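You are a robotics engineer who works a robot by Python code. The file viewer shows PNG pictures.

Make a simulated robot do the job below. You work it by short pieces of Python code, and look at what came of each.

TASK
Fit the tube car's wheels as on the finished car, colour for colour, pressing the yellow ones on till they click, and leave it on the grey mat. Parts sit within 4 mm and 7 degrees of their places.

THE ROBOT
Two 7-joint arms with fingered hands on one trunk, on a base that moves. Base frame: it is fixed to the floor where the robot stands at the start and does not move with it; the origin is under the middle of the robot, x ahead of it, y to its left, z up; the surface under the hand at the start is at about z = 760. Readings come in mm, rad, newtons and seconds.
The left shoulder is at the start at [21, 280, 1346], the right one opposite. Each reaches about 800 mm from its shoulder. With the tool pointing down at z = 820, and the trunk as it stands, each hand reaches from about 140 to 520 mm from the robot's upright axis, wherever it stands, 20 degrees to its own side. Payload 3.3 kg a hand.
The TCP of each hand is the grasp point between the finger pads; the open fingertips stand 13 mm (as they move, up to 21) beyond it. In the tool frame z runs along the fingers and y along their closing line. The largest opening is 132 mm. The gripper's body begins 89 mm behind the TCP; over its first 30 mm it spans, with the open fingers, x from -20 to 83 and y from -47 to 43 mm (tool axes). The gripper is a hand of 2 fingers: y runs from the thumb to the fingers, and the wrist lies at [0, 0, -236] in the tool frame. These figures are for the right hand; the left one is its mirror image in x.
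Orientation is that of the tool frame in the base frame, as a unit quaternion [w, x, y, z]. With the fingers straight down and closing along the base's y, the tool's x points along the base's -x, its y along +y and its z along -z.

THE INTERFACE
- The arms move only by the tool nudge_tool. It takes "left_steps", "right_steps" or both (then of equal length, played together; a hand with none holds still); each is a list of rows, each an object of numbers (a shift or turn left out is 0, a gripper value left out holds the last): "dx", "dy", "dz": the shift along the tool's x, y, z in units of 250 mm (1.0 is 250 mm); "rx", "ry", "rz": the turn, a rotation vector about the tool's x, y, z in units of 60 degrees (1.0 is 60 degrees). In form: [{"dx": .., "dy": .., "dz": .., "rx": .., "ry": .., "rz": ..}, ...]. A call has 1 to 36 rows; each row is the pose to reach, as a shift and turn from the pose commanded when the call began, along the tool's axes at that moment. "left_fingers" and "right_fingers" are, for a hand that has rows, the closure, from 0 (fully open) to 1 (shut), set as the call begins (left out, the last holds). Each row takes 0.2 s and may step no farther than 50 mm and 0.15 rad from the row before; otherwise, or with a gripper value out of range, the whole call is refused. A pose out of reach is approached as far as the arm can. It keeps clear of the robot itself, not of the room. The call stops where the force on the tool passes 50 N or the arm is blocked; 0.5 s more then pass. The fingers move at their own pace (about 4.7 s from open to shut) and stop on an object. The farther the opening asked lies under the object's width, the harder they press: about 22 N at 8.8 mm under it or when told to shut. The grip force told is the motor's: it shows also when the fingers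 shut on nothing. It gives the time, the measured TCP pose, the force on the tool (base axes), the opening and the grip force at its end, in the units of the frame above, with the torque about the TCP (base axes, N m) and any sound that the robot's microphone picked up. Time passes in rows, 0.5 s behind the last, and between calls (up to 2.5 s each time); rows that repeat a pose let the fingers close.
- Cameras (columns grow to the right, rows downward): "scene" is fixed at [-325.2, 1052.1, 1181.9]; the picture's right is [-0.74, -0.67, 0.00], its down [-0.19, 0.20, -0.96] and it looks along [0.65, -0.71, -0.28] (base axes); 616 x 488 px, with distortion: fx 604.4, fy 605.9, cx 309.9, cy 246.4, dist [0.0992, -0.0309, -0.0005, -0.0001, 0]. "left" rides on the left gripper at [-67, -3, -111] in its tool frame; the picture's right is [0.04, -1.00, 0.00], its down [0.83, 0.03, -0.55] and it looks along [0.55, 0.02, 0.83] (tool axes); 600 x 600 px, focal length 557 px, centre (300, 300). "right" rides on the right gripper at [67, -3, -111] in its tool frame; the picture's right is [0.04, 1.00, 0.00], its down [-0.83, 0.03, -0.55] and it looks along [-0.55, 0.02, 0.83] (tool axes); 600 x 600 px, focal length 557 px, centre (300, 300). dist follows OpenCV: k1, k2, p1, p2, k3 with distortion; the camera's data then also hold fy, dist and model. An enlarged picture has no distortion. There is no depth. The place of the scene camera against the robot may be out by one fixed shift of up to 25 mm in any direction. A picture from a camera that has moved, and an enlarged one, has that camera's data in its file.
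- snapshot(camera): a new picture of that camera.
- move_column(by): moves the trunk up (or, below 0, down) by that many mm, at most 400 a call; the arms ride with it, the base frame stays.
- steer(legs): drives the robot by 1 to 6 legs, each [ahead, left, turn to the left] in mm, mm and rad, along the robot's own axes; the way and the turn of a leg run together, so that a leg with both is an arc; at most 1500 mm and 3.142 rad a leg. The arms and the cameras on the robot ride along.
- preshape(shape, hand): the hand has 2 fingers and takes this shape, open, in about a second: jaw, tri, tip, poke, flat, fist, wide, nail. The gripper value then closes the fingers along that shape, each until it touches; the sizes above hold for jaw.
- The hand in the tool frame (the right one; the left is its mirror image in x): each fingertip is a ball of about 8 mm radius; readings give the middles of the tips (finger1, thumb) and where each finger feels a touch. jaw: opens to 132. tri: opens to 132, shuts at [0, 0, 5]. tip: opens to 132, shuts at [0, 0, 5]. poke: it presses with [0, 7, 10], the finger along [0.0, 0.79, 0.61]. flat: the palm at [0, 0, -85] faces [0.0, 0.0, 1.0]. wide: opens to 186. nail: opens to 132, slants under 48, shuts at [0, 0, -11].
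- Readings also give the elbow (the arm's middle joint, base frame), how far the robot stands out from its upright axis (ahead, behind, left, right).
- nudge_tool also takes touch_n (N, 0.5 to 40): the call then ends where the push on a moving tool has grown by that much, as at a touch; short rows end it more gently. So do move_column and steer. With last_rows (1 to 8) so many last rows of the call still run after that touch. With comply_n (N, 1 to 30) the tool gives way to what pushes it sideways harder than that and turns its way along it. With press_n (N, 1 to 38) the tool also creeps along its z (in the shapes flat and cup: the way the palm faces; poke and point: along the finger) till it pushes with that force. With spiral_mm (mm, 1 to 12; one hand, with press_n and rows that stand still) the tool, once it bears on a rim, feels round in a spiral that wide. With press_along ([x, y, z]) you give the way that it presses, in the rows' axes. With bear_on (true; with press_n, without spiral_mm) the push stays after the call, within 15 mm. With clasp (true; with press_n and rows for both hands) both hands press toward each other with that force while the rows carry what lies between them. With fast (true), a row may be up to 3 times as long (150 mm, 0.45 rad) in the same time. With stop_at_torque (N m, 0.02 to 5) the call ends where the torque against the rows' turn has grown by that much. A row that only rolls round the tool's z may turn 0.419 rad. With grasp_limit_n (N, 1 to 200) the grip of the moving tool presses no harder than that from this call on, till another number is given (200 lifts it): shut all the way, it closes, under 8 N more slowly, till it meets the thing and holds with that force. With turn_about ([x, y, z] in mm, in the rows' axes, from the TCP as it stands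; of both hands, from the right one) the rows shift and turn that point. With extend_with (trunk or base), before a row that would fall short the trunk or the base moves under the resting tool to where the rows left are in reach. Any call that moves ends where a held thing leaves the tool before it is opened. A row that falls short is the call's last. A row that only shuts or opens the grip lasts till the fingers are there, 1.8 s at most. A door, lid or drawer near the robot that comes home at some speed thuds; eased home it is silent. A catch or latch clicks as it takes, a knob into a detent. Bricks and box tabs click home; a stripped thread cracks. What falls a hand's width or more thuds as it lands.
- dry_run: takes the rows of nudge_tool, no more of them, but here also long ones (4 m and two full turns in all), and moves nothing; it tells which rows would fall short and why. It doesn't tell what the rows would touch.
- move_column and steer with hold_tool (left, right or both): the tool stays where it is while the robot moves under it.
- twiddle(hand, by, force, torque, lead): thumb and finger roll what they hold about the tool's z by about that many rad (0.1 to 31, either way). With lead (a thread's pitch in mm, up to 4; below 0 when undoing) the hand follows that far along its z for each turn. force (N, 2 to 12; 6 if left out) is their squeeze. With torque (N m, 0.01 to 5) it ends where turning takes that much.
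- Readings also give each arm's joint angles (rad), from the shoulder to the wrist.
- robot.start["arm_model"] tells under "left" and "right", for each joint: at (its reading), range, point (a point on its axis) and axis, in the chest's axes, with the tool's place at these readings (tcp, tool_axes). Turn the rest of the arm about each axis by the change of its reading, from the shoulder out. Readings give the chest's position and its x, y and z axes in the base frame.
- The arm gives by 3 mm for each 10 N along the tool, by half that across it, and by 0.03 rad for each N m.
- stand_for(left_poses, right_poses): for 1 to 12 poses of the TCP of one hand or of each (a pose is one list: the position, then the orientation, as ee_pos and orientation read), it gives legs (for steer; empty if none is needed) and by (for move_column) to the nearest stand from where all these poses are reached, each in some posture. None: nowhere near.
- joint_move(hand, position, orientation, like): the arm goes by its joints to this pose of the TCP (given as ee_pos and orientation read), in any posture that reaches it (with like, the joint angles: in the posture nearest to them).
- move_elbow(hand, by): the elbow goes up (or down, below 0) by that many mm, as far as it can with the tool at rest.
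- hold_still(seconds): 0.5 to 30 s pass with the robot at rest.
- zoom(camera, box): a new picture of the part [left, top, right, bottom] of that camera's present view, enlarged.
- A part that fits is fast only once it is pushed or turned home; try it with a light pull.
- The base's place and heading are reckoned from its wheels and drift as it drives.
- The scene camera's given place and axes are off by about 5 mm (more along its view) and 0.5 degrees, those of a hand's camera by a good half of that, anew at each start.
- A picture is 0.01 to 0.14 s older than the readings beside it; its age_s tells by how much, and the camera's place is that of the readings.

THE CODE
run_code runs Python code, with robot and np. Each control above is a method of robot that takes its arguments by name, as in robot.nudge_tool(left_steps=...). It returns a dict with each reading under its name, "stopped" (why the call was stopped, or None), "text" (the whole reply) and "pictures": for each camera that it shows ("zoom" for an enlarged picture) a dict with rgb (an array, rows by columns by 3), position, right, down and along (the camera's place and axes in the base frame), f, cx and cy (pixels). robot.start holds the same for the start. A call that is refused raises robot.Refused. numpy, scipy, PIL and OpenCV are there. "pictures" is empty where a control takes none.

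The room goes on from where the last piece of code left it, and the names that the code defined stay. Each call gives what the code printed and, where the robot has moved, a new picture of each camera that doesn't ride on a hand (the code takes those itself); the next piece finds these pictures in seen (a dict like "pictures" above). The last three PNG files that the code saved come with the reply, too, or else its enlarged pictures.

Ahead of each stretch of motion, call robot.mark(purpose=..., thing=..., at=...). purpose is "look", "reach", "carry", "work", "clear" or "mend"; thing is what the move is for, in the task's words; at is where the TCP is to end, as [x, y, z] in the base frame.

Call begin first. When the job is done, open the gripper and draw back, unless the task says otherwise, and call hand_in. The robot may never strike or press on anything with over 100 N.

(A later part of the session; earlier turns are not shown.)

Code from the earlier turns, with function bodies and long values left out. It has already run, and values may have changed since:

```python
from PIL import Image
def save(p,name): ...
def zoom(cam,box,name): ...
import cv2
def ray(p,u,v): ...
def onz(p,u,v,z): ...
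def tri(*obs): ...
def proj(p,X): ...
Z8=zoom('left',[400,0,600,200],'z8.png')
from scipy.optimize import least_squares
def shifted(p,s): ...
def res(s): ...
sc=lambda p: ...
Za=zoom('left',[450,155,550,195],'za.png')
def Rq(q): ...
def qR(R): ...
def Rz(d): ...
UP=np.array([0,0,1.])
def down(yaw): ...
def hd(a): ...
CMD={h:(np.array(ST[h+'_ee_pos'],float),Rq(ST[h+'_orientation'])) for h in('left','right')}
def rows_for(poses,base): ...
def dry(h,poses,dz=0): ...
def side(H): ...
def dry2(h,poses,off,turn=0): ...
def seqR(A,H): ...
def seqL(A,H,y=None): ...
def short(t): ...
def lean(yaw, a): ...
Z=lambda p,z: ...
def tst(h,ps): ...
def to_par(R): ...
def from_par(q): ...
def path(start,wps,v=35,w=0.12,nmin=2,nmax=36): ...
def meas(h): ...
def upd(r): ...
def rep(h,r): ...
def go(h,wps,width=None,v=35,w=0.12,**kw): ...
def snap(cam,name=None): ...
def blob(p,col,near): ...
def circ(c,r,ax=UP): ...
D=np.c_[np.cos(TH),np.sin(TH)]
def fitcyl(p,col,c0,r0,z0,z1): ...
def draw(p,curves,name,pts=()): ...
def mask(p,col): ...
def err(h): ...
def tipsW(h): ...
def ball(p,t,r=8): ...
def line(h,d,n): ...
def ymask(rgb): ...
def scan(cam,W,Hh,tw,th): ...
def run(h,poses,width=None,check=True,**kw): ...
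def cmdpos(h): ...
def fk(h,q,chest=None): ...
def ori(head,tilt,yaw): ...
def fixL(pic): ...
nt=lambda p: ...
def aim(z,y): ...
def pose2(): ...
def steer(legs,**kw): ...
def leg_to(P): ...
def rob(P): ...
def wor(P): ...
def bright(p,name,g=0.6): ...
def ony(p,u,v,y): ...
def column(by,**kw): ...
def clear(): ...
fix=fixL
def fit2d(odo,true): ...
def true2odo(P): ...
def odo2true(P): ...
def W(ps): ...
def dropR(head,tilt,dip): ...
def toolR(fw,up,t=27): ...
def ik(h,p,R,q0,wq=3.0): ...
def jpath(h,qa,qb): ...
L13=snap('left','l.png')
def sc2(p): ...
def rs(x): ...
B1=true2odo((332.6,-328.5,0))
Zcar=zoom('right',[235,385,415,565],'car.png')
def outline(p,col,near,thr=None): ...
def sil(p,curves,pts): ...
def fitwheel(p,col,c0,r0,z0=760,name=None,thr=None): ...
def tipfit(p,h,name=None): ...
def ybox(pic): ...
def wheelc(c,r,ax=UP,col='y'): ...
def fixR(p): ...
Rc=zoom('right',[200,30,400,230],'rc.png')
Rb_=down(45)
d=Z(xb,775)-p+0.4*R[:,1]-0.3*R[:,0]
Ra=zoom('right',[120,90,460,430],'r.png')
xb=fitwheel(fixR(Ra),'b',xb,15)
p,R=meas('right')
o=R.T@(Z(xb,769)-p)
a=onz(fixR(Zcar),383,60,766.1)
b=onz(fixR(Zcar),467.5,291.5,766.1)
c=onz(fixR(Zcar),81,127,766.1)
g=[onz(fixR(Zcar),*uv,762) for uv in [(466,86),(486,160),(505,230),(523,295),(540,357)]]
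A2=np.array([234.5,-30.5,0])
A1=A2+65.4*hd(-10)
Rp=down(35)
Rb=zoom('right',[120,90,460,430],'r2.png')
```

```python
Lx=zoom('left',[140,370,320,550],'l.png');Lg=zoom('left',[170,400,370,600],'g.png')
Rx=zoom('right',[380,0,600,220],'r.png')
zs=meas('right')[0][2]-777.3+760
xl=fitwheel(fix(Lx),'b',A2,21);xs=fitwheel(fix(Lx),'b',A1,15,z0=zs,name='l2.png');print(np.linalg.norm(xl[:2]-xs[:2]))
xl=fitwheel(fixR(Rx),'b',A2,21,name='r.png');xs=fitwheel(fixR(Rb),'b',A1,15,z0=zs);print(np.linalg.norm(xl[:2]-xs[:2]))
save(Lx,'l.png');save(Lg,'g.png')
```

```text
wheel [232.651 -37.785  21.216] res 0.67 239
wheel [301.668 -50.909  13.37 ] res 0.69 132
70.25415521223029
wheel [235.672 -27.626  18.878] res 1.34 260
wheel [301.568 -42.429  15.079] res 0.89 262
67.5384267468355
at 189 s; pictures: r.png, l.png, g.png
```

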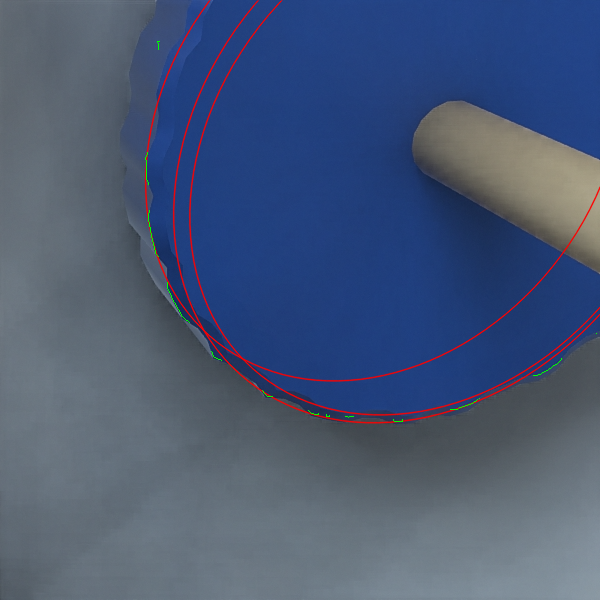

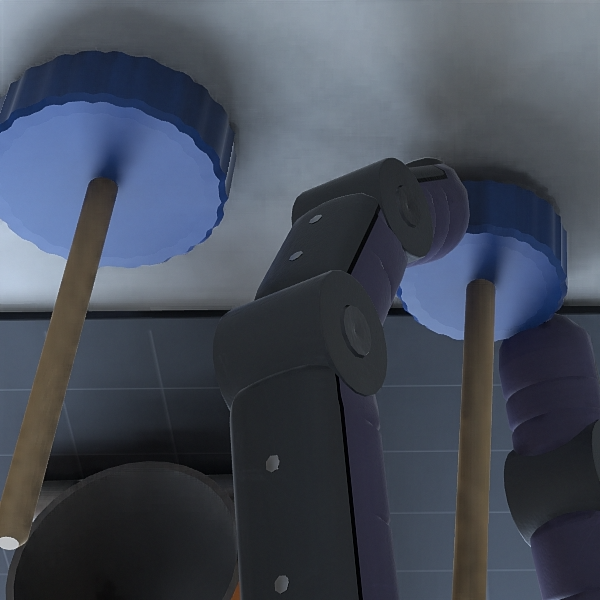

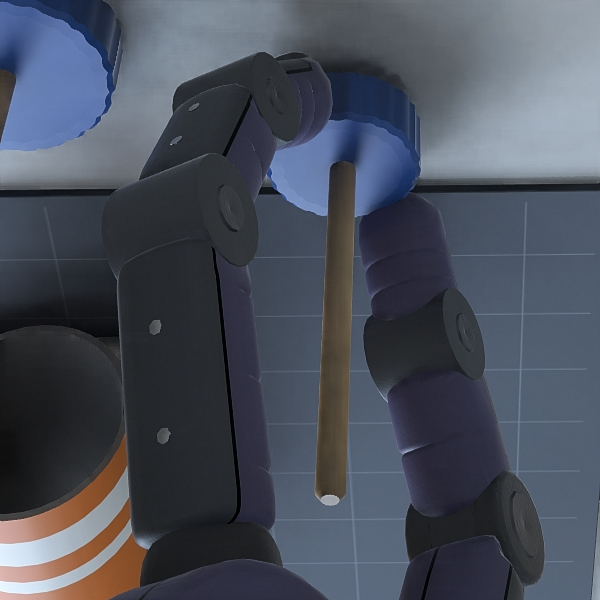

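```python
g=np.linalg.norm(onz(Lg,55,260,762)-onz(Lg,525,255,762));print('grid 100:',g)
for zz in (zs-1.5,zs,zs+1.5):
    a=onz(fix(Lx),101.5,187,772);b=onz(fix(Lx),481,288,zz+12);c=onz(fixR(Rx),458,146,772);d=onz(fixR(Rb),294.5,301.8,zz+12)
    print(zz,a,b,np.linalg.norm((a-b)[:2])*100/g,'|',c,d,np.linalg.norm((c-d)[:2]))
a=tri((fix(Lx),101.5,187),(fixR(Rx),458,146));b=tri((fix(Lx),481,288),(fixR(Rb),294.5,301.8));print(a,b,np.linalg.norm((a[0]-b[0])[:2]))
```

```text
grid 100: 99.23431572841451
762.7 [234.998 -26.242 772.   ] [299.693 -41.287 774.7  ] 66.93368860735441 | [232.965 -28.009 772.   ] [302.189 -41.821 774.7  ] 70.58910757309522
764.2 [234.998 -26.242 772.   ] [299.595 -39.546 776.2  ] 66.46221146848079 | [232.965 -28.009 772.   ] [301.486 -42.3   776.2  ] 69.99532094697504
765.7 [234.998 -26.242 772.   ] [299.498 -37.806 777.7  ] 66.0341179606591 | [232.965 -28.009 772.   ] [300.782 -42.779 777.7  ] 69.40689638196342
(array([233.764, -27.622, 770.786]), [0.93, 0.93]) (array([300.784, -41.744, 774.974]), [1.2, 1.2]) 68.49223411950908
at 189 s; pictures: none, as the robot has not moved
```

```python
def zat(cam,X,w,f=None):
    p=robot.snapshot(camera=cam)['pictures'][cam]
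    if cam=='scene':
        q=sc2(p);Xc=np.array(X,float)-q['position'];K=np.array([[p['f'],0,p['cx']],[0,p['fy'],p['cy']],[0,0,1]])
        u=cv2.projectPoints(np.array([[Xc@q['right'],Xc@q['down'],Xc@q['along']]]),np.zeros(3),np.zeros(3),K,np.array(p['dist']))[0][0,0];Wd,Hh=616,488
    else: u=proj({'left':fixL,'right':fixR}[cam](p),X);Wd,Hh=600,600
    h=w*Hh/Wd;x0=float(np.clip(u[0]-w/2,0,Wd-w));y0=float(np.clip(u[1]-h/2,0,Hh-h))
    return robot.zoom(camera=cam,box=[x0,y0,x0+w,y0+h])['pictures']['zoom']
def tile(ps,name): 
    ims=[p['rgb'] if isinstance(p,dict) else p for p in ps];Hh=max(i.shape[0] for i in ims)
    Image.fromarray(np.hstack([np.pad(i,((0,Hh-i.shape[0]),(0,0),(0,0))) for i in ims])).save(name)
Sx=zat('scene',Z((A1+A2)/2,775),56);bright(Sx,'s.png')
Rf=snap('right');print({k:v for k,v in Rx.items() if k!='rgb'})
a=onz(fix(Lx),101.5,187,772);b=onz(fix(Lx),481,288,zs+12)
cv=wheelc(Z(a,760),21)+wheelc(Z(b,zs),14.7)+[circ(a,2.5),circ(b,2.5)]
draw(fixR(Rf),cv,'r.png');draw(fix(Lx),cv+[circ(Z(a,837),1.5)],'l.png')
```

```text
{'position': array([247.3, -81.9, 892.6]), 'right': array([-0.609,  0.793, -0.005]), 'down': array([0.66 , 0.51 , 0.552]), 'along': array([ 0.441,  0.333, -0.834]), 'f': 1519.1, 'cx': -218.2, 'cy': 818.2, 'age_s': 0.041}
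at 189 s; pictures: s.png, r.png, l.png
```

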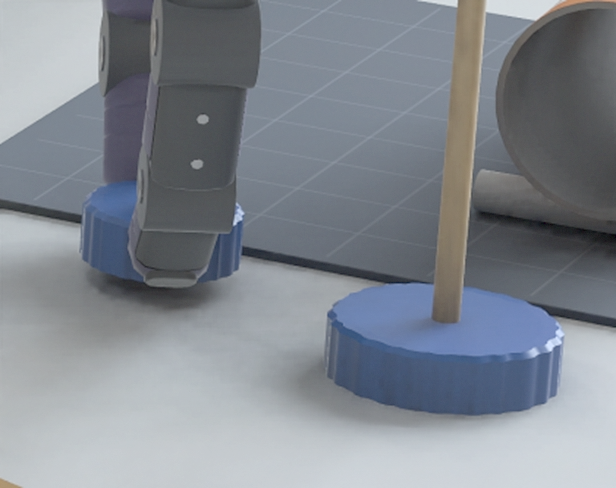

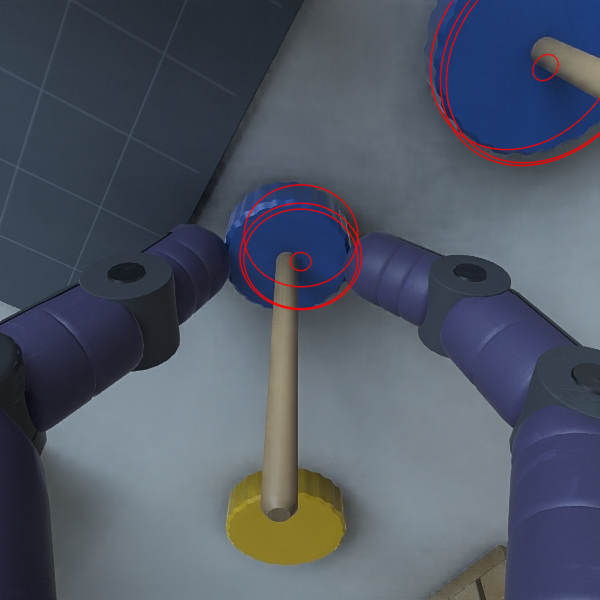

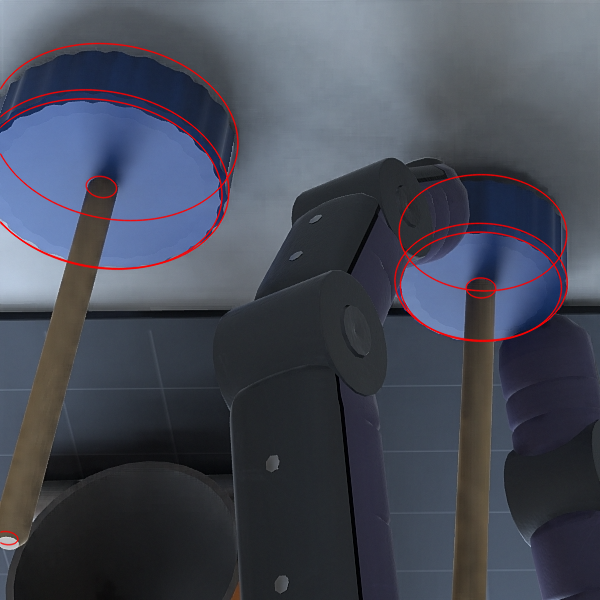

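```python
Rg=zoom('right',[0,0,240,240],'g.png')
from scipy.ndimage import map_coordinates,gaussian_filter
def gridfit(p,poly,name=None,z=762):
    # rectify the picture on the mat's plane and find pitch and heading of both line families
    g=p['rgb'].astype(float).mean(2);C=np.array([onz(p,*uv,z) for uv in poly]);lo=C.min(0);hi=C.max(0);s=0.2
    X,Y=np.meshgrid(np.arange(lo[0],hi[0],s),np.arange(lo[1],hi[1],s));uv=proj(p,np.stack([X,Y,X*0+z],-1))
    I=map_coordinates(g,[uv[...,1]-0.5,uv[...,0]-0.5],order=1,mode='nearest');m=np.zeros(I.shape,np.uint8);cv2.fillPoly(m,[np.round((C[:,:2]-lo[:2])/s).astype(np.int32)],1)
    Rr=np.clip(gaussian_filter(I,1.2)-gaussian_filter(I,5),-3,6);k=m>0;out=[]
    for a0 in (6.5,96.5):
        best=None
        for a in np.arange(a0-2,a0+2,0.1):
            t=X[k]*np.cos(np.radians(a))+Y[k]*np.sin(np.radians(a));b=((t-t.min())/0.1).astype(int)
            pr=gaussian_filter(np.bincount(b,Rr[k]),2)/(gaussian_filter(np.bincount(b).astype(float),2)+15)
            if best is None or (pr**2).sum()>best[0]: best=((pr**2).sum(),a,pr,t.min())
        from scipy.signal import find_peaks
        pk=find_peaks(best[2],height=best[2].max()*0.35,distance=100)[0]*0.1+best[3];print(round(best[1],1),pk.round(2),np.diff(pk).round(2));out.append((best[1],pk))
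    return out
o=gridfit(fixR(Rg),[(2,2),(598,2),(598,250),(450,520),(300,590),(2,590)])
o=gridfit(fix(L13),[(335,455),(412,448),(421,563),(335,568)])
o=gridfit(Z8,[(45,280),(595,180),(590,470),(60,520)])
S=sc2(Sx);a=onz(S,446.5,318,772);o1,d1=ray(S,161.5,232);o2,d2=ray(S,444,350)
for yb in (-39,-41,-43):
    pa=o2+d2*(-27-o2[1])/d2[1];pb=o1+d1*(yb-o1[1])/d1[1];print(pa,pb,np.linalg.norm((pa-pb)[:2]))
print('dia',238/S['f']*((pa-o2)@S['along'])*np.cos(np.arctan((444-S['cx'])/S['f'])),163/S['f']*((pb-o2)@S['along'])*np.cos(np.arctan((161-S['cx'])/S['f'])))
```

```text
7.4 [268.94 289.94 310.94] [21. 21.]
97.2 [-145.95 -124.85] [21.1]
6.9 [268.9 288.9 308.7 329. ] [20.  19.8 20.3]
96.7 [-259.09 -238.89 -219.29 -199.39 -179.49 -159.39 -139.59 -119.39] [20.2 19.6 19.9 19.9 20.1 19.8 20.2]
7.7 [256.61 276.51 296.41 316.41] [19.9 19.9 20. ]
97.7 [-260.76 -240.46 -220.86 -200.86 -180.96 -160.96 -141.06 -121.16] [20.3 19.6 20.  19.9 20.  19.9 19.9]
[234.006 -27.    764.088] [298.738 -39.    769.465] 65.83400377353495
[234.006 -27.    764.088] [299.796 -41.    768.733] 67.26225286033662
[234.006 -27.    764.088] [300.854 -43.    768.   ] 68.73531938295292
dia 41.97229909030407 30.30078968185238
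at 189 s; pictures: g.png
```

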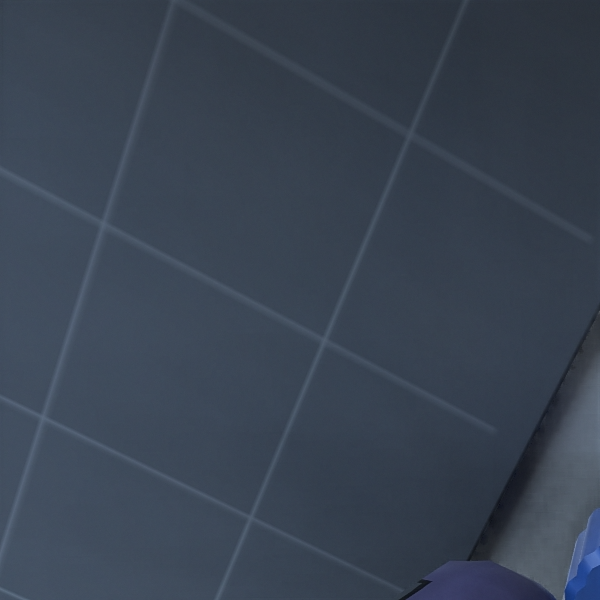

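```python
p,R=CMD['right'];d=-1.6*hd(-10)
r=run('right',[(p+d+[0,0,-0.9*(i+1)],R) for i in range(6)],touch_n=1.5)
Lx2=zoom('left',[140,370,320,550],'l.png');Sx2=zat('scene',Z((A1+A2)/2,775),56);bright(Sx2,'s.png');Rx2=zoom('right',[380,0,600,220],'r.png')
def shift(pa,pb,box):
    x0,y0,x1,y1=box;a=pa['rgb'].astype(np.float32);b=pb['rgb'].astype(np.float32);m=cv2.matchTemplate(b,a[y0:y1,x0:x1],cv2.TM_CCOEFF_NORMED);_,v,_,(x,y)=cv2.minMaxLoc(m)
    sub=lambda l,c,r_:0.5*(l-r_)/(l-2*c+r_)
    return np.array([x-x0+(sub(*m[y,x-1:x+2]) if 0<x<m.shape[1]-1 else 0),y-y0+(sub(*m[y-1:y+2,x]) if 0<y<m.shape[0]-1 else 0)])
s=shift(Lx,Lx2,(450,262,560,305));print(s);sr=shift(Rx,Rx2,(390,85,500,190));print(sr, onz(fixR(Rx2),448+sr[0],137.6+sr[1],772)-meas('right')[0])
a=onz(fix(Lx2),101.5,187,772);b=onz(fix(Lx2),481+s[0],288+s[1],772);print(a,b,np.linalg.norm(a-b)*100/g)
c=onz(fixR(Rx2),448+sr[0],137.6+sr[1],772);Rb2=robot.zoom(camera='right',box=[120,90,460,430])['pictures']['zoom'];sb=shift(Rb,Rb2,(250,200,340,310));d=onz(fixR(Rb2),294.5+sb[0],301.8+sb[1],772);print(sb,np.linalg.norm(c-d)/1.06)
```

```text
right t 190.5 stop: stopped in row 6 (right hand): the force on the tool changed by as much as was asked; the commanded pose now lies on the row's line, as far along as the tool got pos [295.6 -42.2 775.7] err [0. 0. 0.] rot err deg [-0.29 -0.21  0.17]
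   F [0.1, -0.4, 2.5] w 26.9 gf 5.1 tips [[0.0, 19.9, 4.9], [-0.9, -22.5, 4.0]] q [1.016, -0.168, -1.95, 0.967, -1.037, -0.311, 0.536]
   left_touch: [[0.1, 15.9, 4.8], [-0.3, -14.5, 4.1]]
   right_touch: [[0.1, 14.1, 5.0], [1.2, -16.7, 7.5]]
[-13.923 -19.01 ]
[-1.155 48.769] [-62.714  12.927  -3.7  ]
[234.998 -26.342 772.   ] [297.092 -39.964 772.   ] 64.06101882072932
[-0.49   0.546] 62.56847172748633
at 191 s; pictures: scene, l.png, s.png, r.png
```

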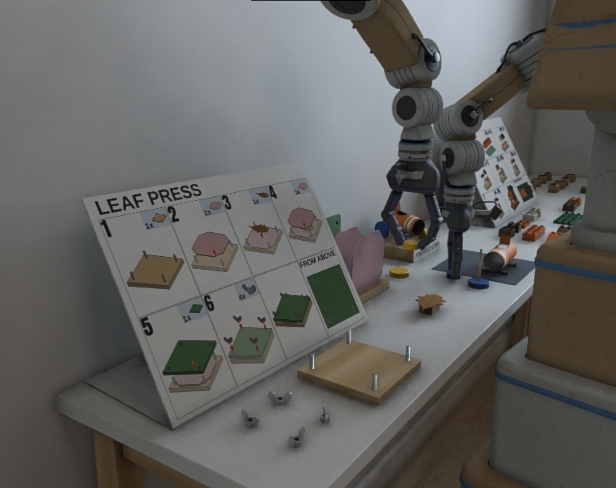

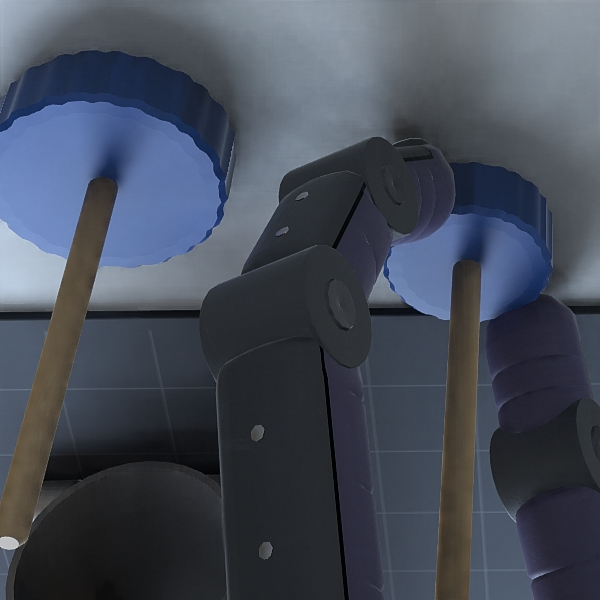

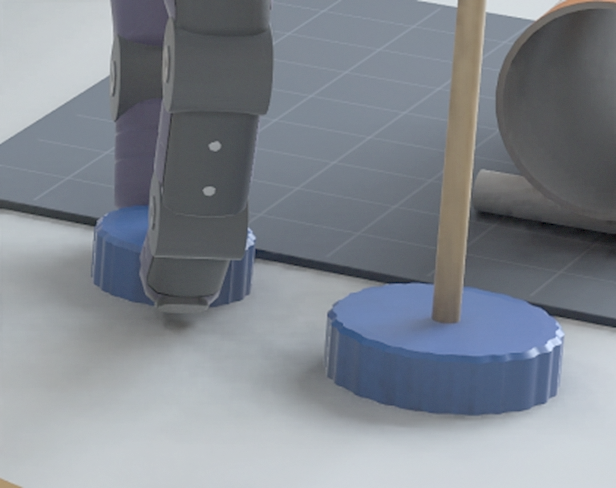

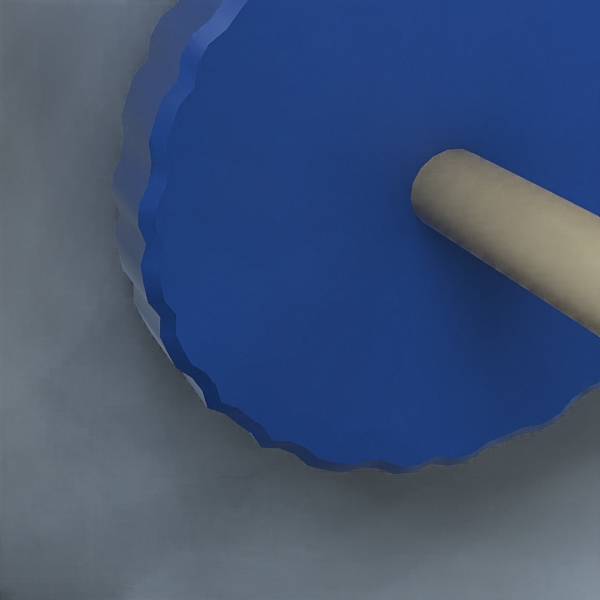

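```python
def spacing():
    Lx2=zoom('left',[140,370,320,550],'l.png');Rx2=robot.zoom(camera='right',box=[380,0,600,220])['pictures']['zoom'];Rb2=robot.zoom(camera='right',box=[120,90,460,430])['pictures']['zoom'];Rg=robot.zoom(camera='right',box=[0,0,240,240])['pictures']['zoom']
    Sx2=zat('scene',Z((A1+A2)/2,775),56);bright(Sx2,'s.png')
    s=shift(Lx,Lx2,(450,262,560,305));sr=shift(Rx,Rx2,(390,85,500,190));sb=shift(Rb,Rb2,(250,200,340,310));ss=shift(Sx,Sx2,(72,222,110,270))
    o=gridfit(fixR(Rg),[(2,2),(598,2),(598,250),(450,520),(300,590),(2,590)]);k=np.mean(np.r_[np.diff(o[0][1]),np.diff(o[1][1])])/20
    dz=(Rg['position'][2]-762)*(1/k-1);F=lambda p:shifted(fixR(p),[0,0,dz]);print('dz',dz,s,ss)
    for zz in (771,772,773,774):
        v1=onz(fix(Lx2),481+s[0],288+s[1],zz)-onz(fix(Lx2),101.5,187,772);v1*=100/g
        v2=onz(F(Rb2),294.5+sb[0],301.8+sb[1],zz)-onz(F(Rx2),448+sr[0],137.6+sr[1],772);print(zz,v1,np.linalg.norm(v1[:2]).round(2),v2,np.linalg.norm(v2[:2]).round(2))
spacing()
p,R=CMD['right'];d=1.6*hd(-10)
r=run('right',[(p+d*0.5+[0,0,0.5],R),(p+d+[0,0,0.5],R)])
spacing()
```

```text
7.3 [268.48 289.38 310.18] [20.9 20.8]
97.2 [-145.19 -124.39] [20.8]
dz -4.980000000000115 [-13.924 -19.   ] [12.698  2.964]
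771 [ 62.626 -14.878  -1.008] 64.37 [ 62.53  -12.893  -1.   ] 63.85
772 [ 62.573 -13.729   0.   ] 64.06 [ 62.061 -13.213   0.   ] 63.45
773 [ 62.52  -12.581   1.008] 63.77 [ 61.591 -13.534   1.   ] 63.06
774 [ 62.468 -11.433   2.015] 63.51 [ 61.121 -13.854   2.   ] 62.67
right t 191.2 stop: None pos [298.1 -40.3 775.8] err [ 0.924  2.178 -0.4  ] rot err deg [-0.22 -0.07  0.17]
   F [1.1, -0.6, 0.5] w 26.9 gf 4.9 tips [[0.0, 19.9, 4.9], [-0.9, -22.5, 4.0]] q [1.016, -0.173, -1.948, 0.955, -1.035, -0.304, 0.531]
   left_touch: [[-0.6, 16.1, 4.9], [0.0, -14.4, 4.0]]
   right_touch: [[-0.3, 13.9, 5.5], [1.0, -16.4, 5.3]]
7.4 [268.58 289.68 310.78] [21.1 21.1]
97.2 [-146.08 -124.98] [21.1]
dz -6.568720379146889 [ -5.906 -22.086] [4.099 1.282]
771 [ 63.953 -13.95   -1.008] 65.46 [ 63.77  -11.864  -1.   ] 64.86
772 [ 63.895 -12.806   0.   ] 65.17 [ 63.3   -12.184   0.   ] 64.46
773 [ 63.836 -11.662   1.008] 64.89 [ 62.83  -12.504   1.   ] 64.06
774 [ 63.777 -10.517   2.015] 64.64 [ 62.36  -12.824   2.   ] 63.66
at 191 s; pictures: scene, l.png, s.png
```

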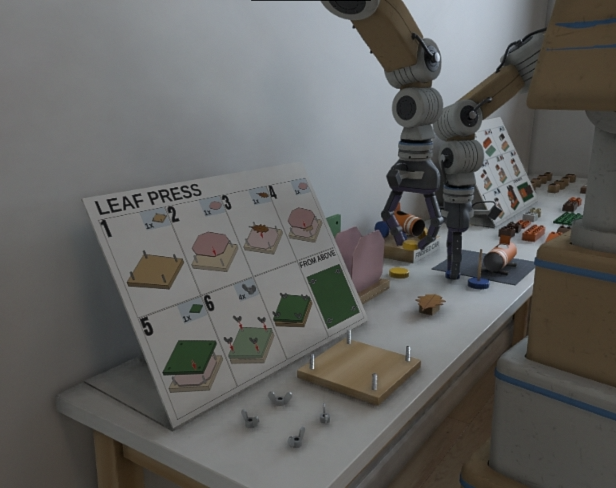

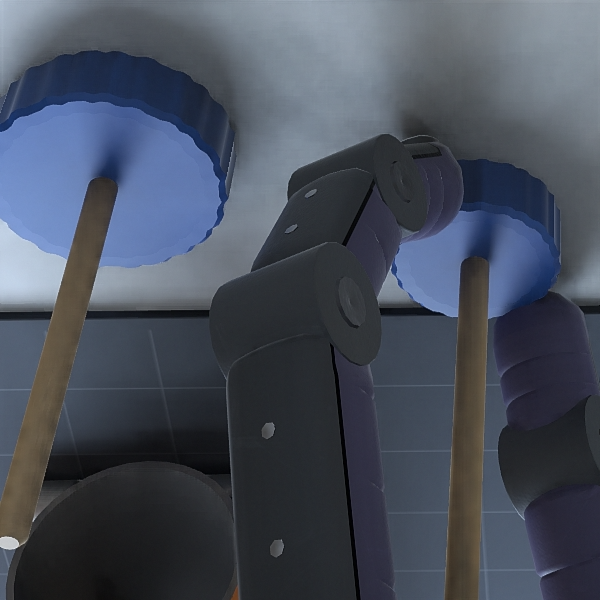

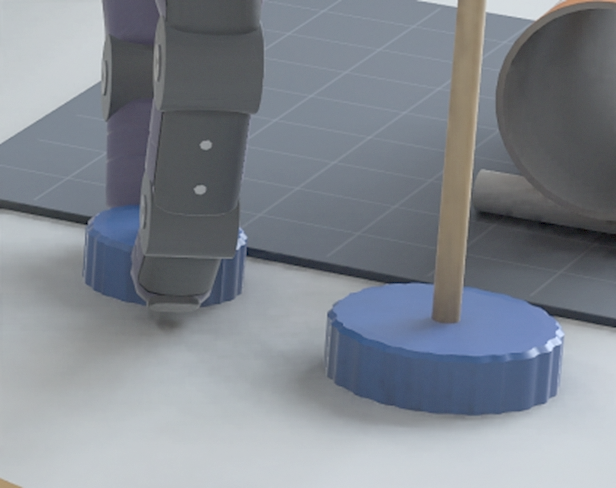

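```python
p,R=CMD['right']
r=run('right',[(p+0.6*hd(-15),R)])
robot.mark(purpose='clear',thing='small blue wheel',at=[298,-41,865])
p,R=CMD['right']
r=run('right',[(p,R)]*3+[(p+[0,0,d],R) for d in (3,14,35,62,88)],width=44)
Lx3=zoom('left',[125,380,325,580],'l.png');Sx3=zat('scene',Z((A1+A2)/2,800),80);bright(Sx3,'s.png');Rx3=zoom('right',[230,0,530,300],'r.png')
```

```text
right t 191.6 stop: None pos [299.6 -41.3 776.5] err [1.845 1.333 0.3  ] rot err deg [-0.22 -0.07  0.17]
   F [-0.7, 0.7, 0.1] w 26.9 gf 5.4 tips [[0.0, 19.9, 4.9], [-0.9, -22.5, 4.0]] q [1.018, -0.171, -1.948, 0.956, -1.037, -0.304, 0.531]
   left_touch: [[-0.1, 16.2, 5.2], [0.0, -14.0, 3.6]]
   right_touch: [[0.0, 14.3, 4.5], [0.4, -15.2, 4.9]]
right t 194.4 stop: None pos [299.7 -42.5 864.2] err [1.945 0.133 0.   ] rot err deg [-0.15 -0.29  0.17]
   F [0.8, -0.1, 0.3] w 43.5 gf 0.1 tips [[0.0, 29.9, 4.6], [0.1, -31.6, 4.7]] q [1.203, -0.079, -1.82, 1.335, -1.272, -0.318, 0.794]
   left_touch: [[-0.2, 16.0, 5.7], [0.1, -14.0, 4.1]]
at 194 s; pictures: scene, l.png, s.png, r.png
```

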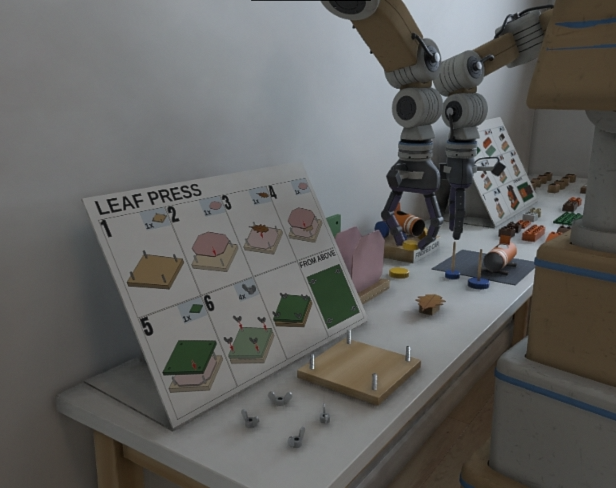

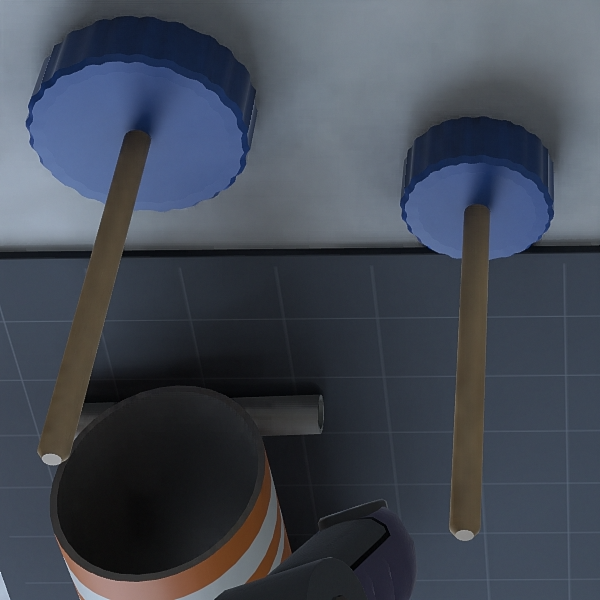

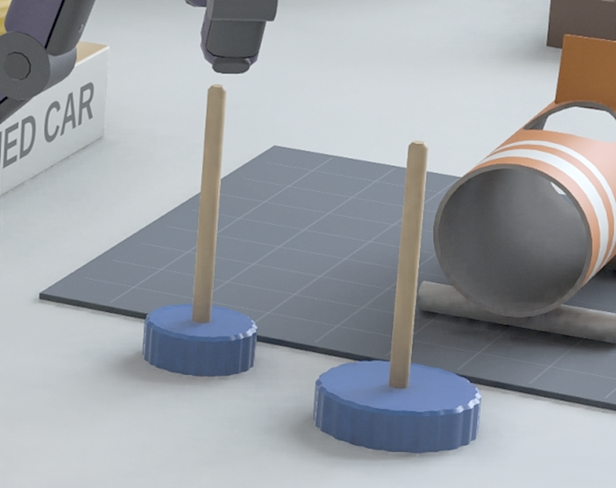

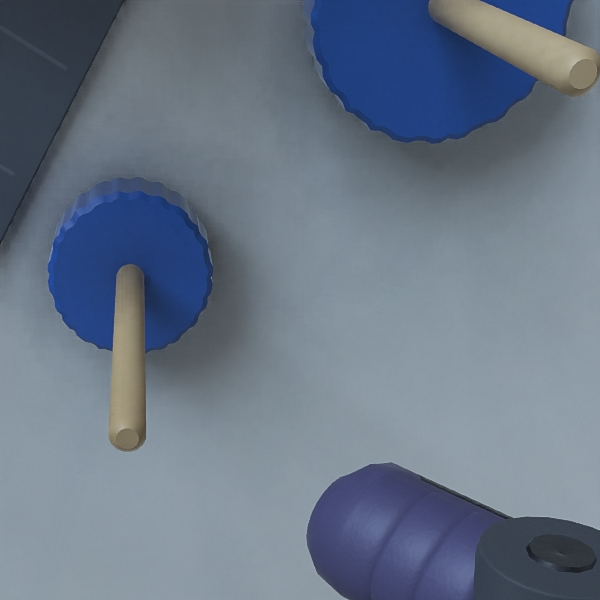

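```python
def fixR(p): return shifted(p,2.2*np.array(p['right'])+0.8*np.array(p['down'])+4.0*np.array(p['along']))
def fixL(p): return shifted(p,2.0*np.array(p['right'])+0.2*np.array(p['down'])-3.0*np.array(p['along']))
fix=fixL
f2=onz(fix(Lx3),137,138.5,772);f1=onz(fix(Lx3),477,212.5,772);print(f2,f1,np.linalg.norm(f1-f2))
for zt in (837,838,839):
    t2=onz(fix(Lx3),51.5,459,zt);t1=onz(fix(Lx3),463.5,535,zt);u2=onz(fixR(Rx3),583.5,74,zt);u1=onz(fixR(Rx3),127,439,zt);print(zt,t2,t1,np.linalg.norm(t1-t2).round(2),u2,u1,np.linalg.norm(u1-u2).round(2))
print('foot R',onz(fixR(Rx3),130,277,772))
o=gridfit(fix(Lx3),[(335,270),(598,266),(598,480),(335,480)])
def carmodel(c,fw,up,Rt=21.5,h=25.0,Ls=57,wb=65.5,lf_=18,lr=22):
    # c: point on the tube axis above the front straw
    c=np.array(c,float);lf=np.cross(up,fw);cv=[circ(c+lf_*fw,Rt,fw),circ(c-(wb+lr)*fw,Rt,fw)]
    for s in (0,wb):
        for sd in (1,-1): cv.append(circ(c-s*fw-h*up+sd*Ls/2*lf,4.1,lf))
    return cv
def edist(p,curve,pts):
    q=proj(p,curve);return (np.array(pts,float)@D.T-(q@D.T).max(0)).max(1)
obs=[(fix(Lx3),0,[(51,500),(75,430),(130,395),(185,386),(240,404),(266,445),(271,485),(245,540),(190,573),(130,582),(80,566)]),(fix(Lx3),3,[(321,394),(322,433),(325,413)]),
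(fixR(Zcar),1,[(80,175),(100,110),(160,60),(240,39),(300,54),(333,110),(312,172),(250,224),(170,245),(105,226)]),(fixR(Zcar),4,[(378,38),(388,82)]),(fixR(Zcar),2,[(463,271),(472,312)]),(fixR(Zcar),5,[(79,108),(79,125)]),
(sc2(Sx3),0,[(433,235),(455,182),(515,163),(570,188),(591,240),(570,295),(510,316),(455,291)]),(sc2(Sx3),3,[(422,282),(418,296),(421,310)])]
def rs(x):
    fw=hd(x[2]);cv=carmodel((x[0],x[1],766.1+x[4]),fw,UP,x[3],x[4],x[5],65.5,x[6],x[7]);out=[]
    for p,i,pts in obs:
        s=np.zeros(3) if p['f']==Lx3['f'] else (x[8:11] if p['f']==Zcar['f'] else x[11:14])
        out.append(edist(shifted(p,s),cv[i],pts))
    out.append((proj(shifted(sc2(Sx3),x[11:14]),f2)-[399,385])*2);out.append((proj(shifted(sc2(Sx3),x[11:14]),f1)-[201.5,320])*2)
    return np.r_[np.concatenate(out),x[8:]*0.5]
f=least_squares(rs,[242,-118,99.5,21,25,57,18,22]+[0]*6);print(f.x,np.abs(f.fun).mean());CAR=f.x
cv=carmodel((CAR[0],CAR[1],766.1+CAR[4]),hd(CAR[2]),UP,CAR[3],CAR[4],CAR[5],65.5,CAR[6],CAR[7])
tile([draw(fix(Lx3),cv,None),draw(shifted(fixR(Zcar),CAR[8:11]),cv,None)],'c.png')
```

```text
[234.399 -27.461 772.   ] [299.321 -41.057 772.   ] 66.33048704239621
837 [234.012 -29.796 837.   ] [299.28  -43.393 837.   ] 66.67 [234.426 -28.388 837.   ] [301.071 -41.85  837.   ] 67.99
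838 [234.343 -28.255 838.   ] [299.192 -41.764 838.   ] 66.24 [234.528 -28.762 838.   ] [300.684 -42.125 838.   ] 67.49
839 [234.674 -26.713 839.   ] [299.104 -40.136 839.   ] 65.81 [234.63  -29.136 839.   ] [300.297 -42.4   839.   ] 66.99
foot R [300.155 -43.004 772.   ]
6.9 [268.95 308.95] [40.]
96.9 [-160.63 -140.73 -120.73] [19.9 20. ]
[ 243.682 -119.849   99.301   21.96    26.428   56.28    17.162   17.41
   -0.426    1.001    0.214    0.077    0.075    1.707] 1.3142115328860415
at 194 s; pictures: c.png
```

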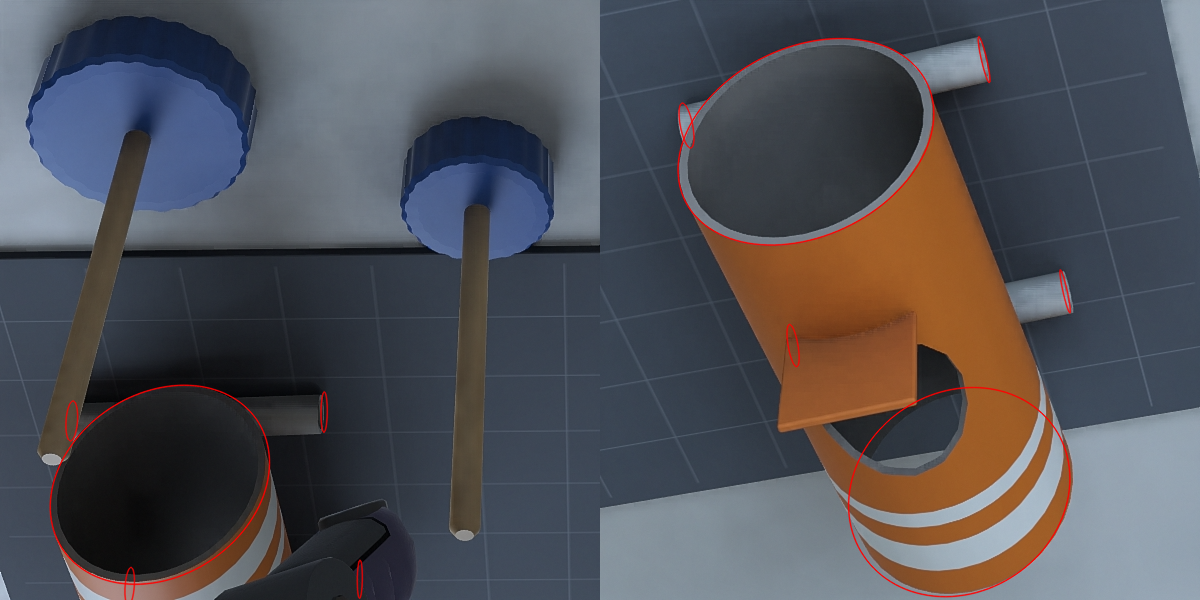

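```python
TILT=29
def toolR(fw,up,t=29):
    lf=np.cross(up,fw);z=-np.cos(np.radians(t))*up-np.sin(np.radians(t))*lf;x=-fw;return np.c_[x,np.cross(z,x),z]
fw0=hd(99.5);RG=toolR(fw0,UP);CT=np.array([243.7,-119.8,792.4])-31*fw0;PG=CT-3.8*RG[:,2]
CMD['right']=(cmdpos('right'),CMD['right'][1]);print(err('right'))
wp=[((275,-105,872),from_par((to_par(RG)+to_par(Rp))/2)),(PG-45*RG[:,2]+[6,0,0],RG),(PG-12*RG[:,2],RG)]
print(tst('right',path(CMD['right'],wp,v=18)+[(PG,RG)]))
robot.mark(purpose='reach',thing='tube car body',at=[float(v) for v in PG])
r=go('right',wp,v=18,width=56)
Ra=snap('right','r.png');La=zoom('left',[100,400,300,600],'l.png');Sa=zat('scene',CT,90);bright(Sa,'s.png')
cv=carmodel((243.7,-119.8,792.4),fw0,UP,22,26.3,56,66,17,17)
draw(fixR(Ra),cv+[circ(CT,22,fw0)]+[ball(fixR(Ra),t) for t in tipsW('right')],'r.png')
```

```text
[ 1.647 -1.225  0.55 ]
every row is in reach
right t 198.4 stop: None pos [ 240.5 -150.9  807.7] err [-0.762  0.739  1.481] rot err deg [ 0.08  0.24 -0.17]
   F [-0.3, -0.1, 0.5] w 55.0 gf 0.0 tips [[-0.5, 35.3, 4.7], [-0.3, -36.1, 4.9]] q [1.141, 0.033, -2.527, 1.894, -0.756, -1.194, 0.052]
   left_touch: [[-0.6, 15.1, 5.4], [0.1, -14.2, 4.2]]
at 198 s; pictures: scene, l.png, s.png, r.png
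```

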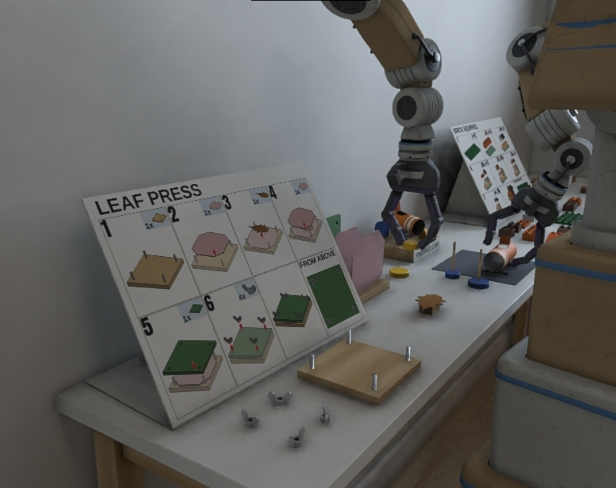

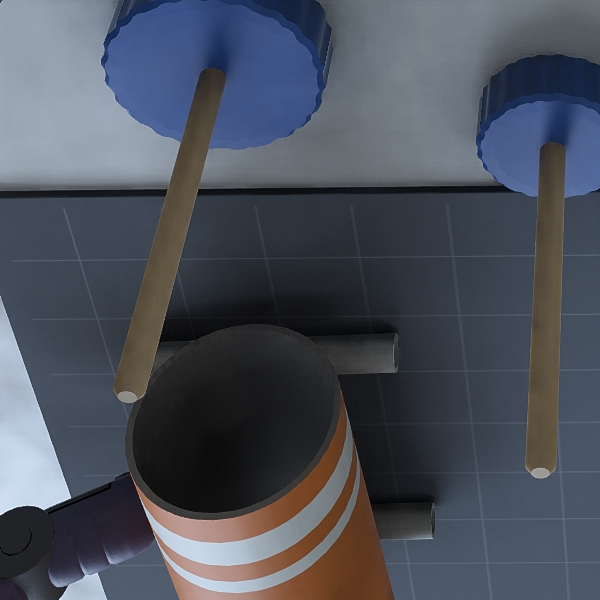

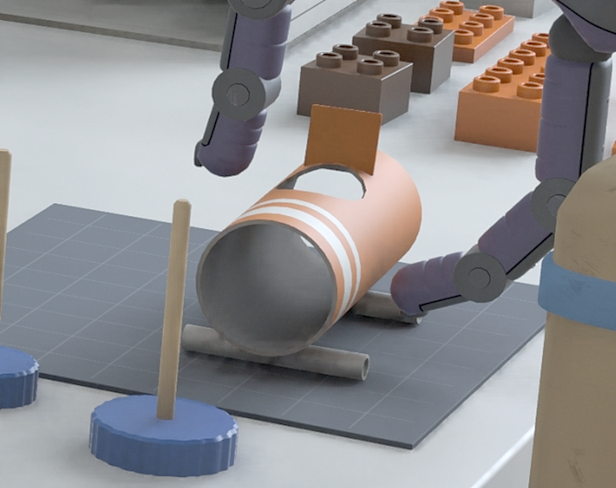

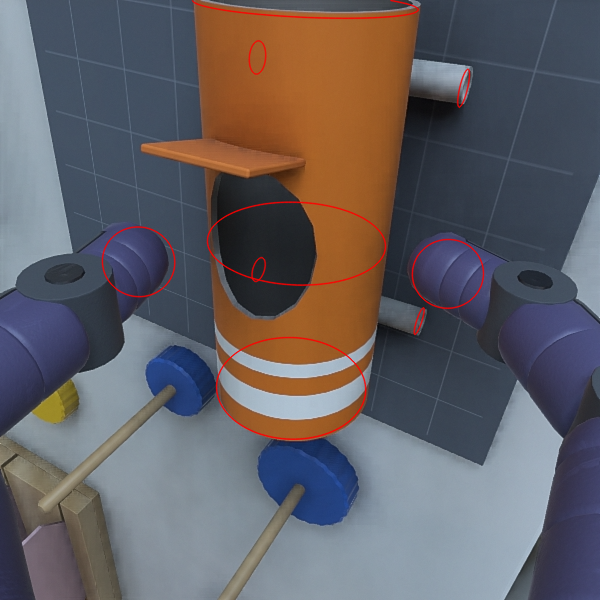

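```python
p,R=meas('right');d=PG-p+0.8*R[:,1];print(d)
r=run('right',line('right',d,3));p,R=meas('right');o=R.T@(CT-p);print('tube in tool',o)
pc,Rc_=CMD['right']
r=run('right',[(pc+np.clip(o[2]-3.8,-1.5,1.5)*0.7*R[:,2],Rc_)]*5,width=0,grasp_limit_n=7)
Ra=snap('right');Sa=zat('scene',CT,90);p,R=meas('right');print('tube in tool',R.T@(CT-p))
GP=(p,R)
robot.mark(purpose='carry',thing='tube car body',at=[262,-62,800])
r=run('right',line('right',(0,0,10),3))
Rb=snap('right');tile([Ra,Rb],'r.png');Sb=zat('scene',CT,90);tile([Sa,Sb],'s.png');print(shift(Ra,Rb,(420,60,500,160)),shift(Ra,Rb,(230,370,360,470)))
```

```text
[  5.807   0.108 -12.362]
right t 199.5 stop: None pos [ 247.2 -151.7  794.4] err [ 0.131 -0.169  0.543] rot err deg [ 0.08  0.24 -0.17]
   F [0.3, -0.3, 1.5] w 55.0 gf 0.0 tips [[-0.5, 35.3, 4.7], [-0.3, -36.1, 4.9]] q [1.129, 0.054, -2.555, 1.843, -0.595, -1.171, -0.099]
   left_touch: [[0.3, 16.7, 5.4], [0.3, -14.5, 4.0]]
tube in tool [-1.041 -0.623  2.626]
right t 201.4 stop: None pos [ 246.2 -152.2  794.7] err [-0.479 -0.603  0.122] rot err deg [ 0.17  0.17 -0.15]
   F [-0.6, -0.5, 0.1] w 37.6 gf 7.3 tips [[-0.3, 27.3, 5.4], [-0.1, -27.0, 4.4]] q [1.124, 0.077, -2.536, 1.85, -0.586, -1.182, -0.133]
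   left_touch: [[0.1, 16.2, 4.4], [0.2, -14.1, 4.1]]
   right_touch: [[0.2, 22.0, 4.2], [-0.5, -20.8, 3.2]]
tube in tool [-1.368 -1.409  3.408]
right t 202.4 stop: None pos [ 245.9 -151.7  804.8] err [-0.779 -0.103  0.222] rot err deg [ 0.08  0.24 -0.17]
   F [0.0, -0.1, 0.1] w 37.6 gf 7.0 tips [[-0.3, 27.3, 5.4], [-0.1, -27.0, 4.4]] q [1.098, 0.166, -2.436, 1.892, -0.604, -1.218, -0.239]
   left_touch: [[1.1, 15.4, 5.0], [-0.6, -14.2, 4.3]]
   right_touch: [[0.0, 22.1, 3.4], [0.6, -20.7, 2.2]]
[ 0.046 -0.043] [ 0.04  -0.006]
at 202 s; pictures: scene, r.png, s.png
```

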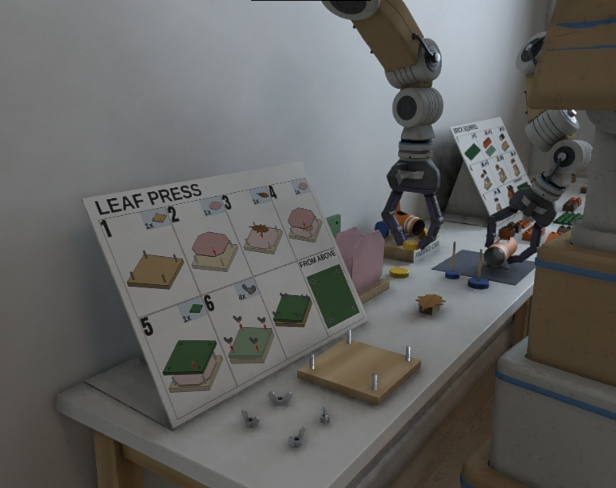

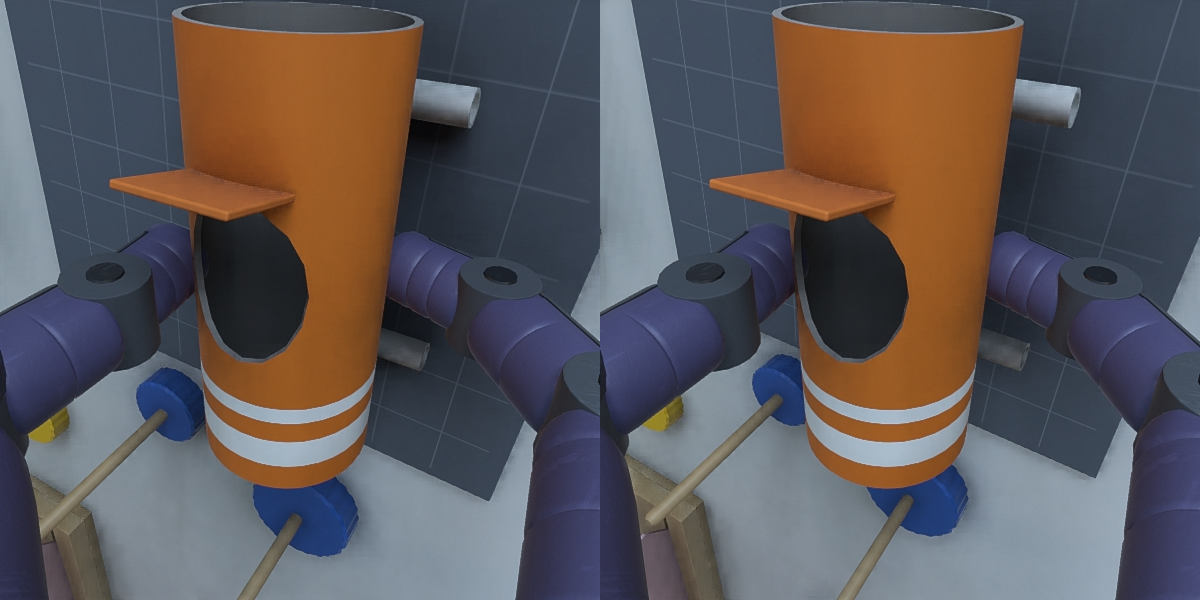

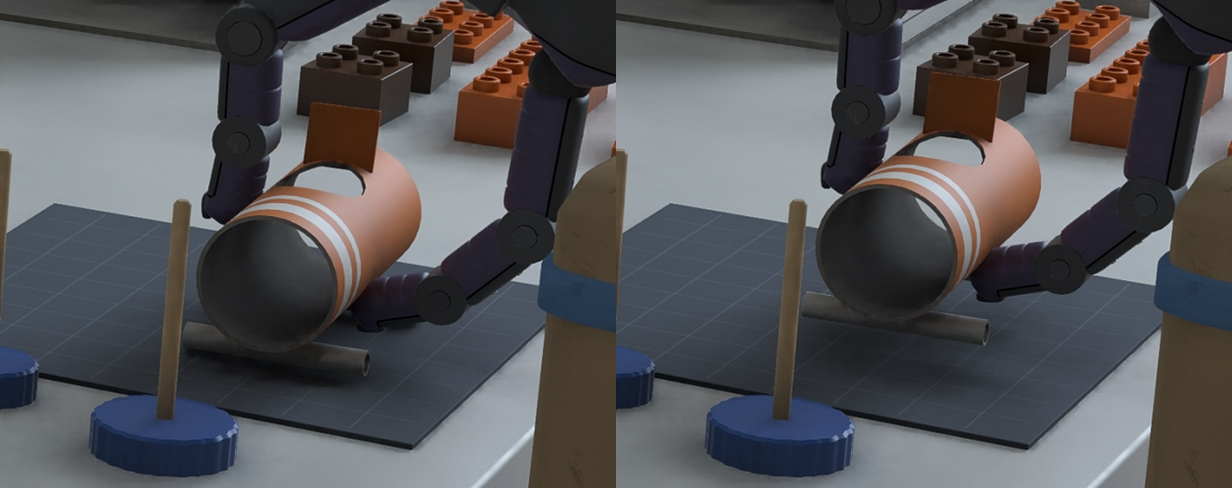

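```python
H=np.degrees(np.arctan2(*(f1-f2)[[1,0]]))+90;print(H)
RS=side(H);cS=f1-31*hd(H-90)-26.3*hd(H);PS=Z(cS,800)-3*RS[:,2];print(PS)
BY=true2odo((377.3,25.6,0))
for s in (70,90,110):
    o=np.array([0,s,0.])
    pr=path(CMD['right'],[(CMD['right'][0]+[10,0,45],RG),(PS+o+[0,-20,85],RS),(PS+o+[0,0,75],RS)],nmax=14)+[(PS+o,RS)]
    pl=[(Z(f1,880)+o,down(H+90+15)),(Z(f1,838)+o,down(H+90+15)),(Z(f1,870)+o,down(H+90+15)),(Z(BY,850)+o,down(170)),(Z(BY,772)+o,down(170)),(Z(BY,880)+o,down(170)),(Z(f2,880)+o,down(H+90-15)),(Z(f2,838)+o,down(H+90-15))]
    print(s,tst('right',pr),'|',tst('left',pl))
```

```text
78.17192615355259
[263.051 -63.012 801.454]
70 every row is in reach | every row is in reach
90 every row is in reach | every row is in reach
110 every row is in reach | every row is in reach
at 202 s; pictures: scene
```

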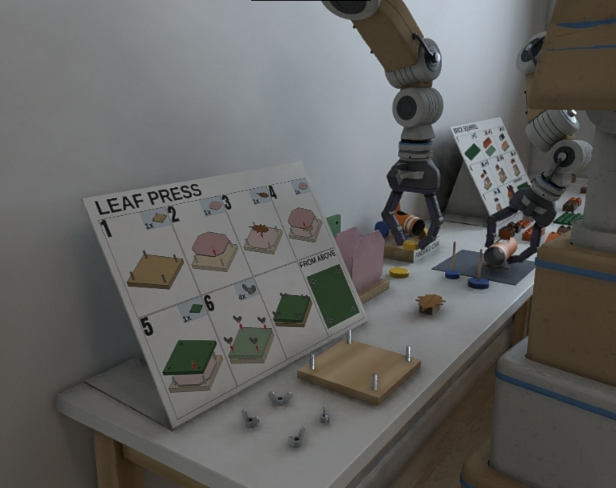

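```python
r=steer([[0,-90,0]])
for h in CMD: CMD[h]=(cmdpos(h),CMD[h][1])
Lc=snap('left')
r=go('right',[(CMD['right'][0]+[8,8,45],RG),(PS+[-8,-45,88],RS),(PS+[0,0,80],RS)],v=22,w=0.11)
Ra=snap('right','r.png');La=snap('left');tile([Lc,La],'l.png');Sa=zat('scene',Z((f1+f2)/2,840),90);bright(Sa,'s.png')
print(shift(Rb,Ra,(420,75,475,125)),shift(Rb,Ra,(230,370,360,470)),ybox(robot.zoom(camera='left',box=[150,110,450,410])['pictures']['zoom']))
```

```text
steer None [-10.2, -89.5, -0.008] nt [-23.241 -87.03    0.   ] out [372.0, 302.0, 365.0, 375.0] [-3.494  3.313  0.6  ] [-1.041  3.054  0.822]
right t 210.2 stop: None pos [261.9 -62.1 881.2] err [-1.151  0.912 -0.254] rot err deg [ 0.02  0.04 -0.  ]
   F [-0.8, -0.8, -0.7] w 37.3 gf 7.4 tips [[-0.3, 27.3, 5.4], [-0.1, -27.0, 4.4]] q [0.731, 0.517, -1.85, 1.667, 0.082, -0.086, 0.717]
   left_touch: [[0.0, 15.6, 4.6], [-0.3, -14.3, 5.1]]
   right_touch: [[-0.5, 22.0, 4.3], [0.1, -21.0, 2.6]]
[-176.674  356.741] [-0.01   0.071] (np.int32(163), np.int32(400), np.int32(173), np.int32(423), array([282.7, 298.6]))
at 210 s; pictures: scene, r.png, l.png, s.png
```

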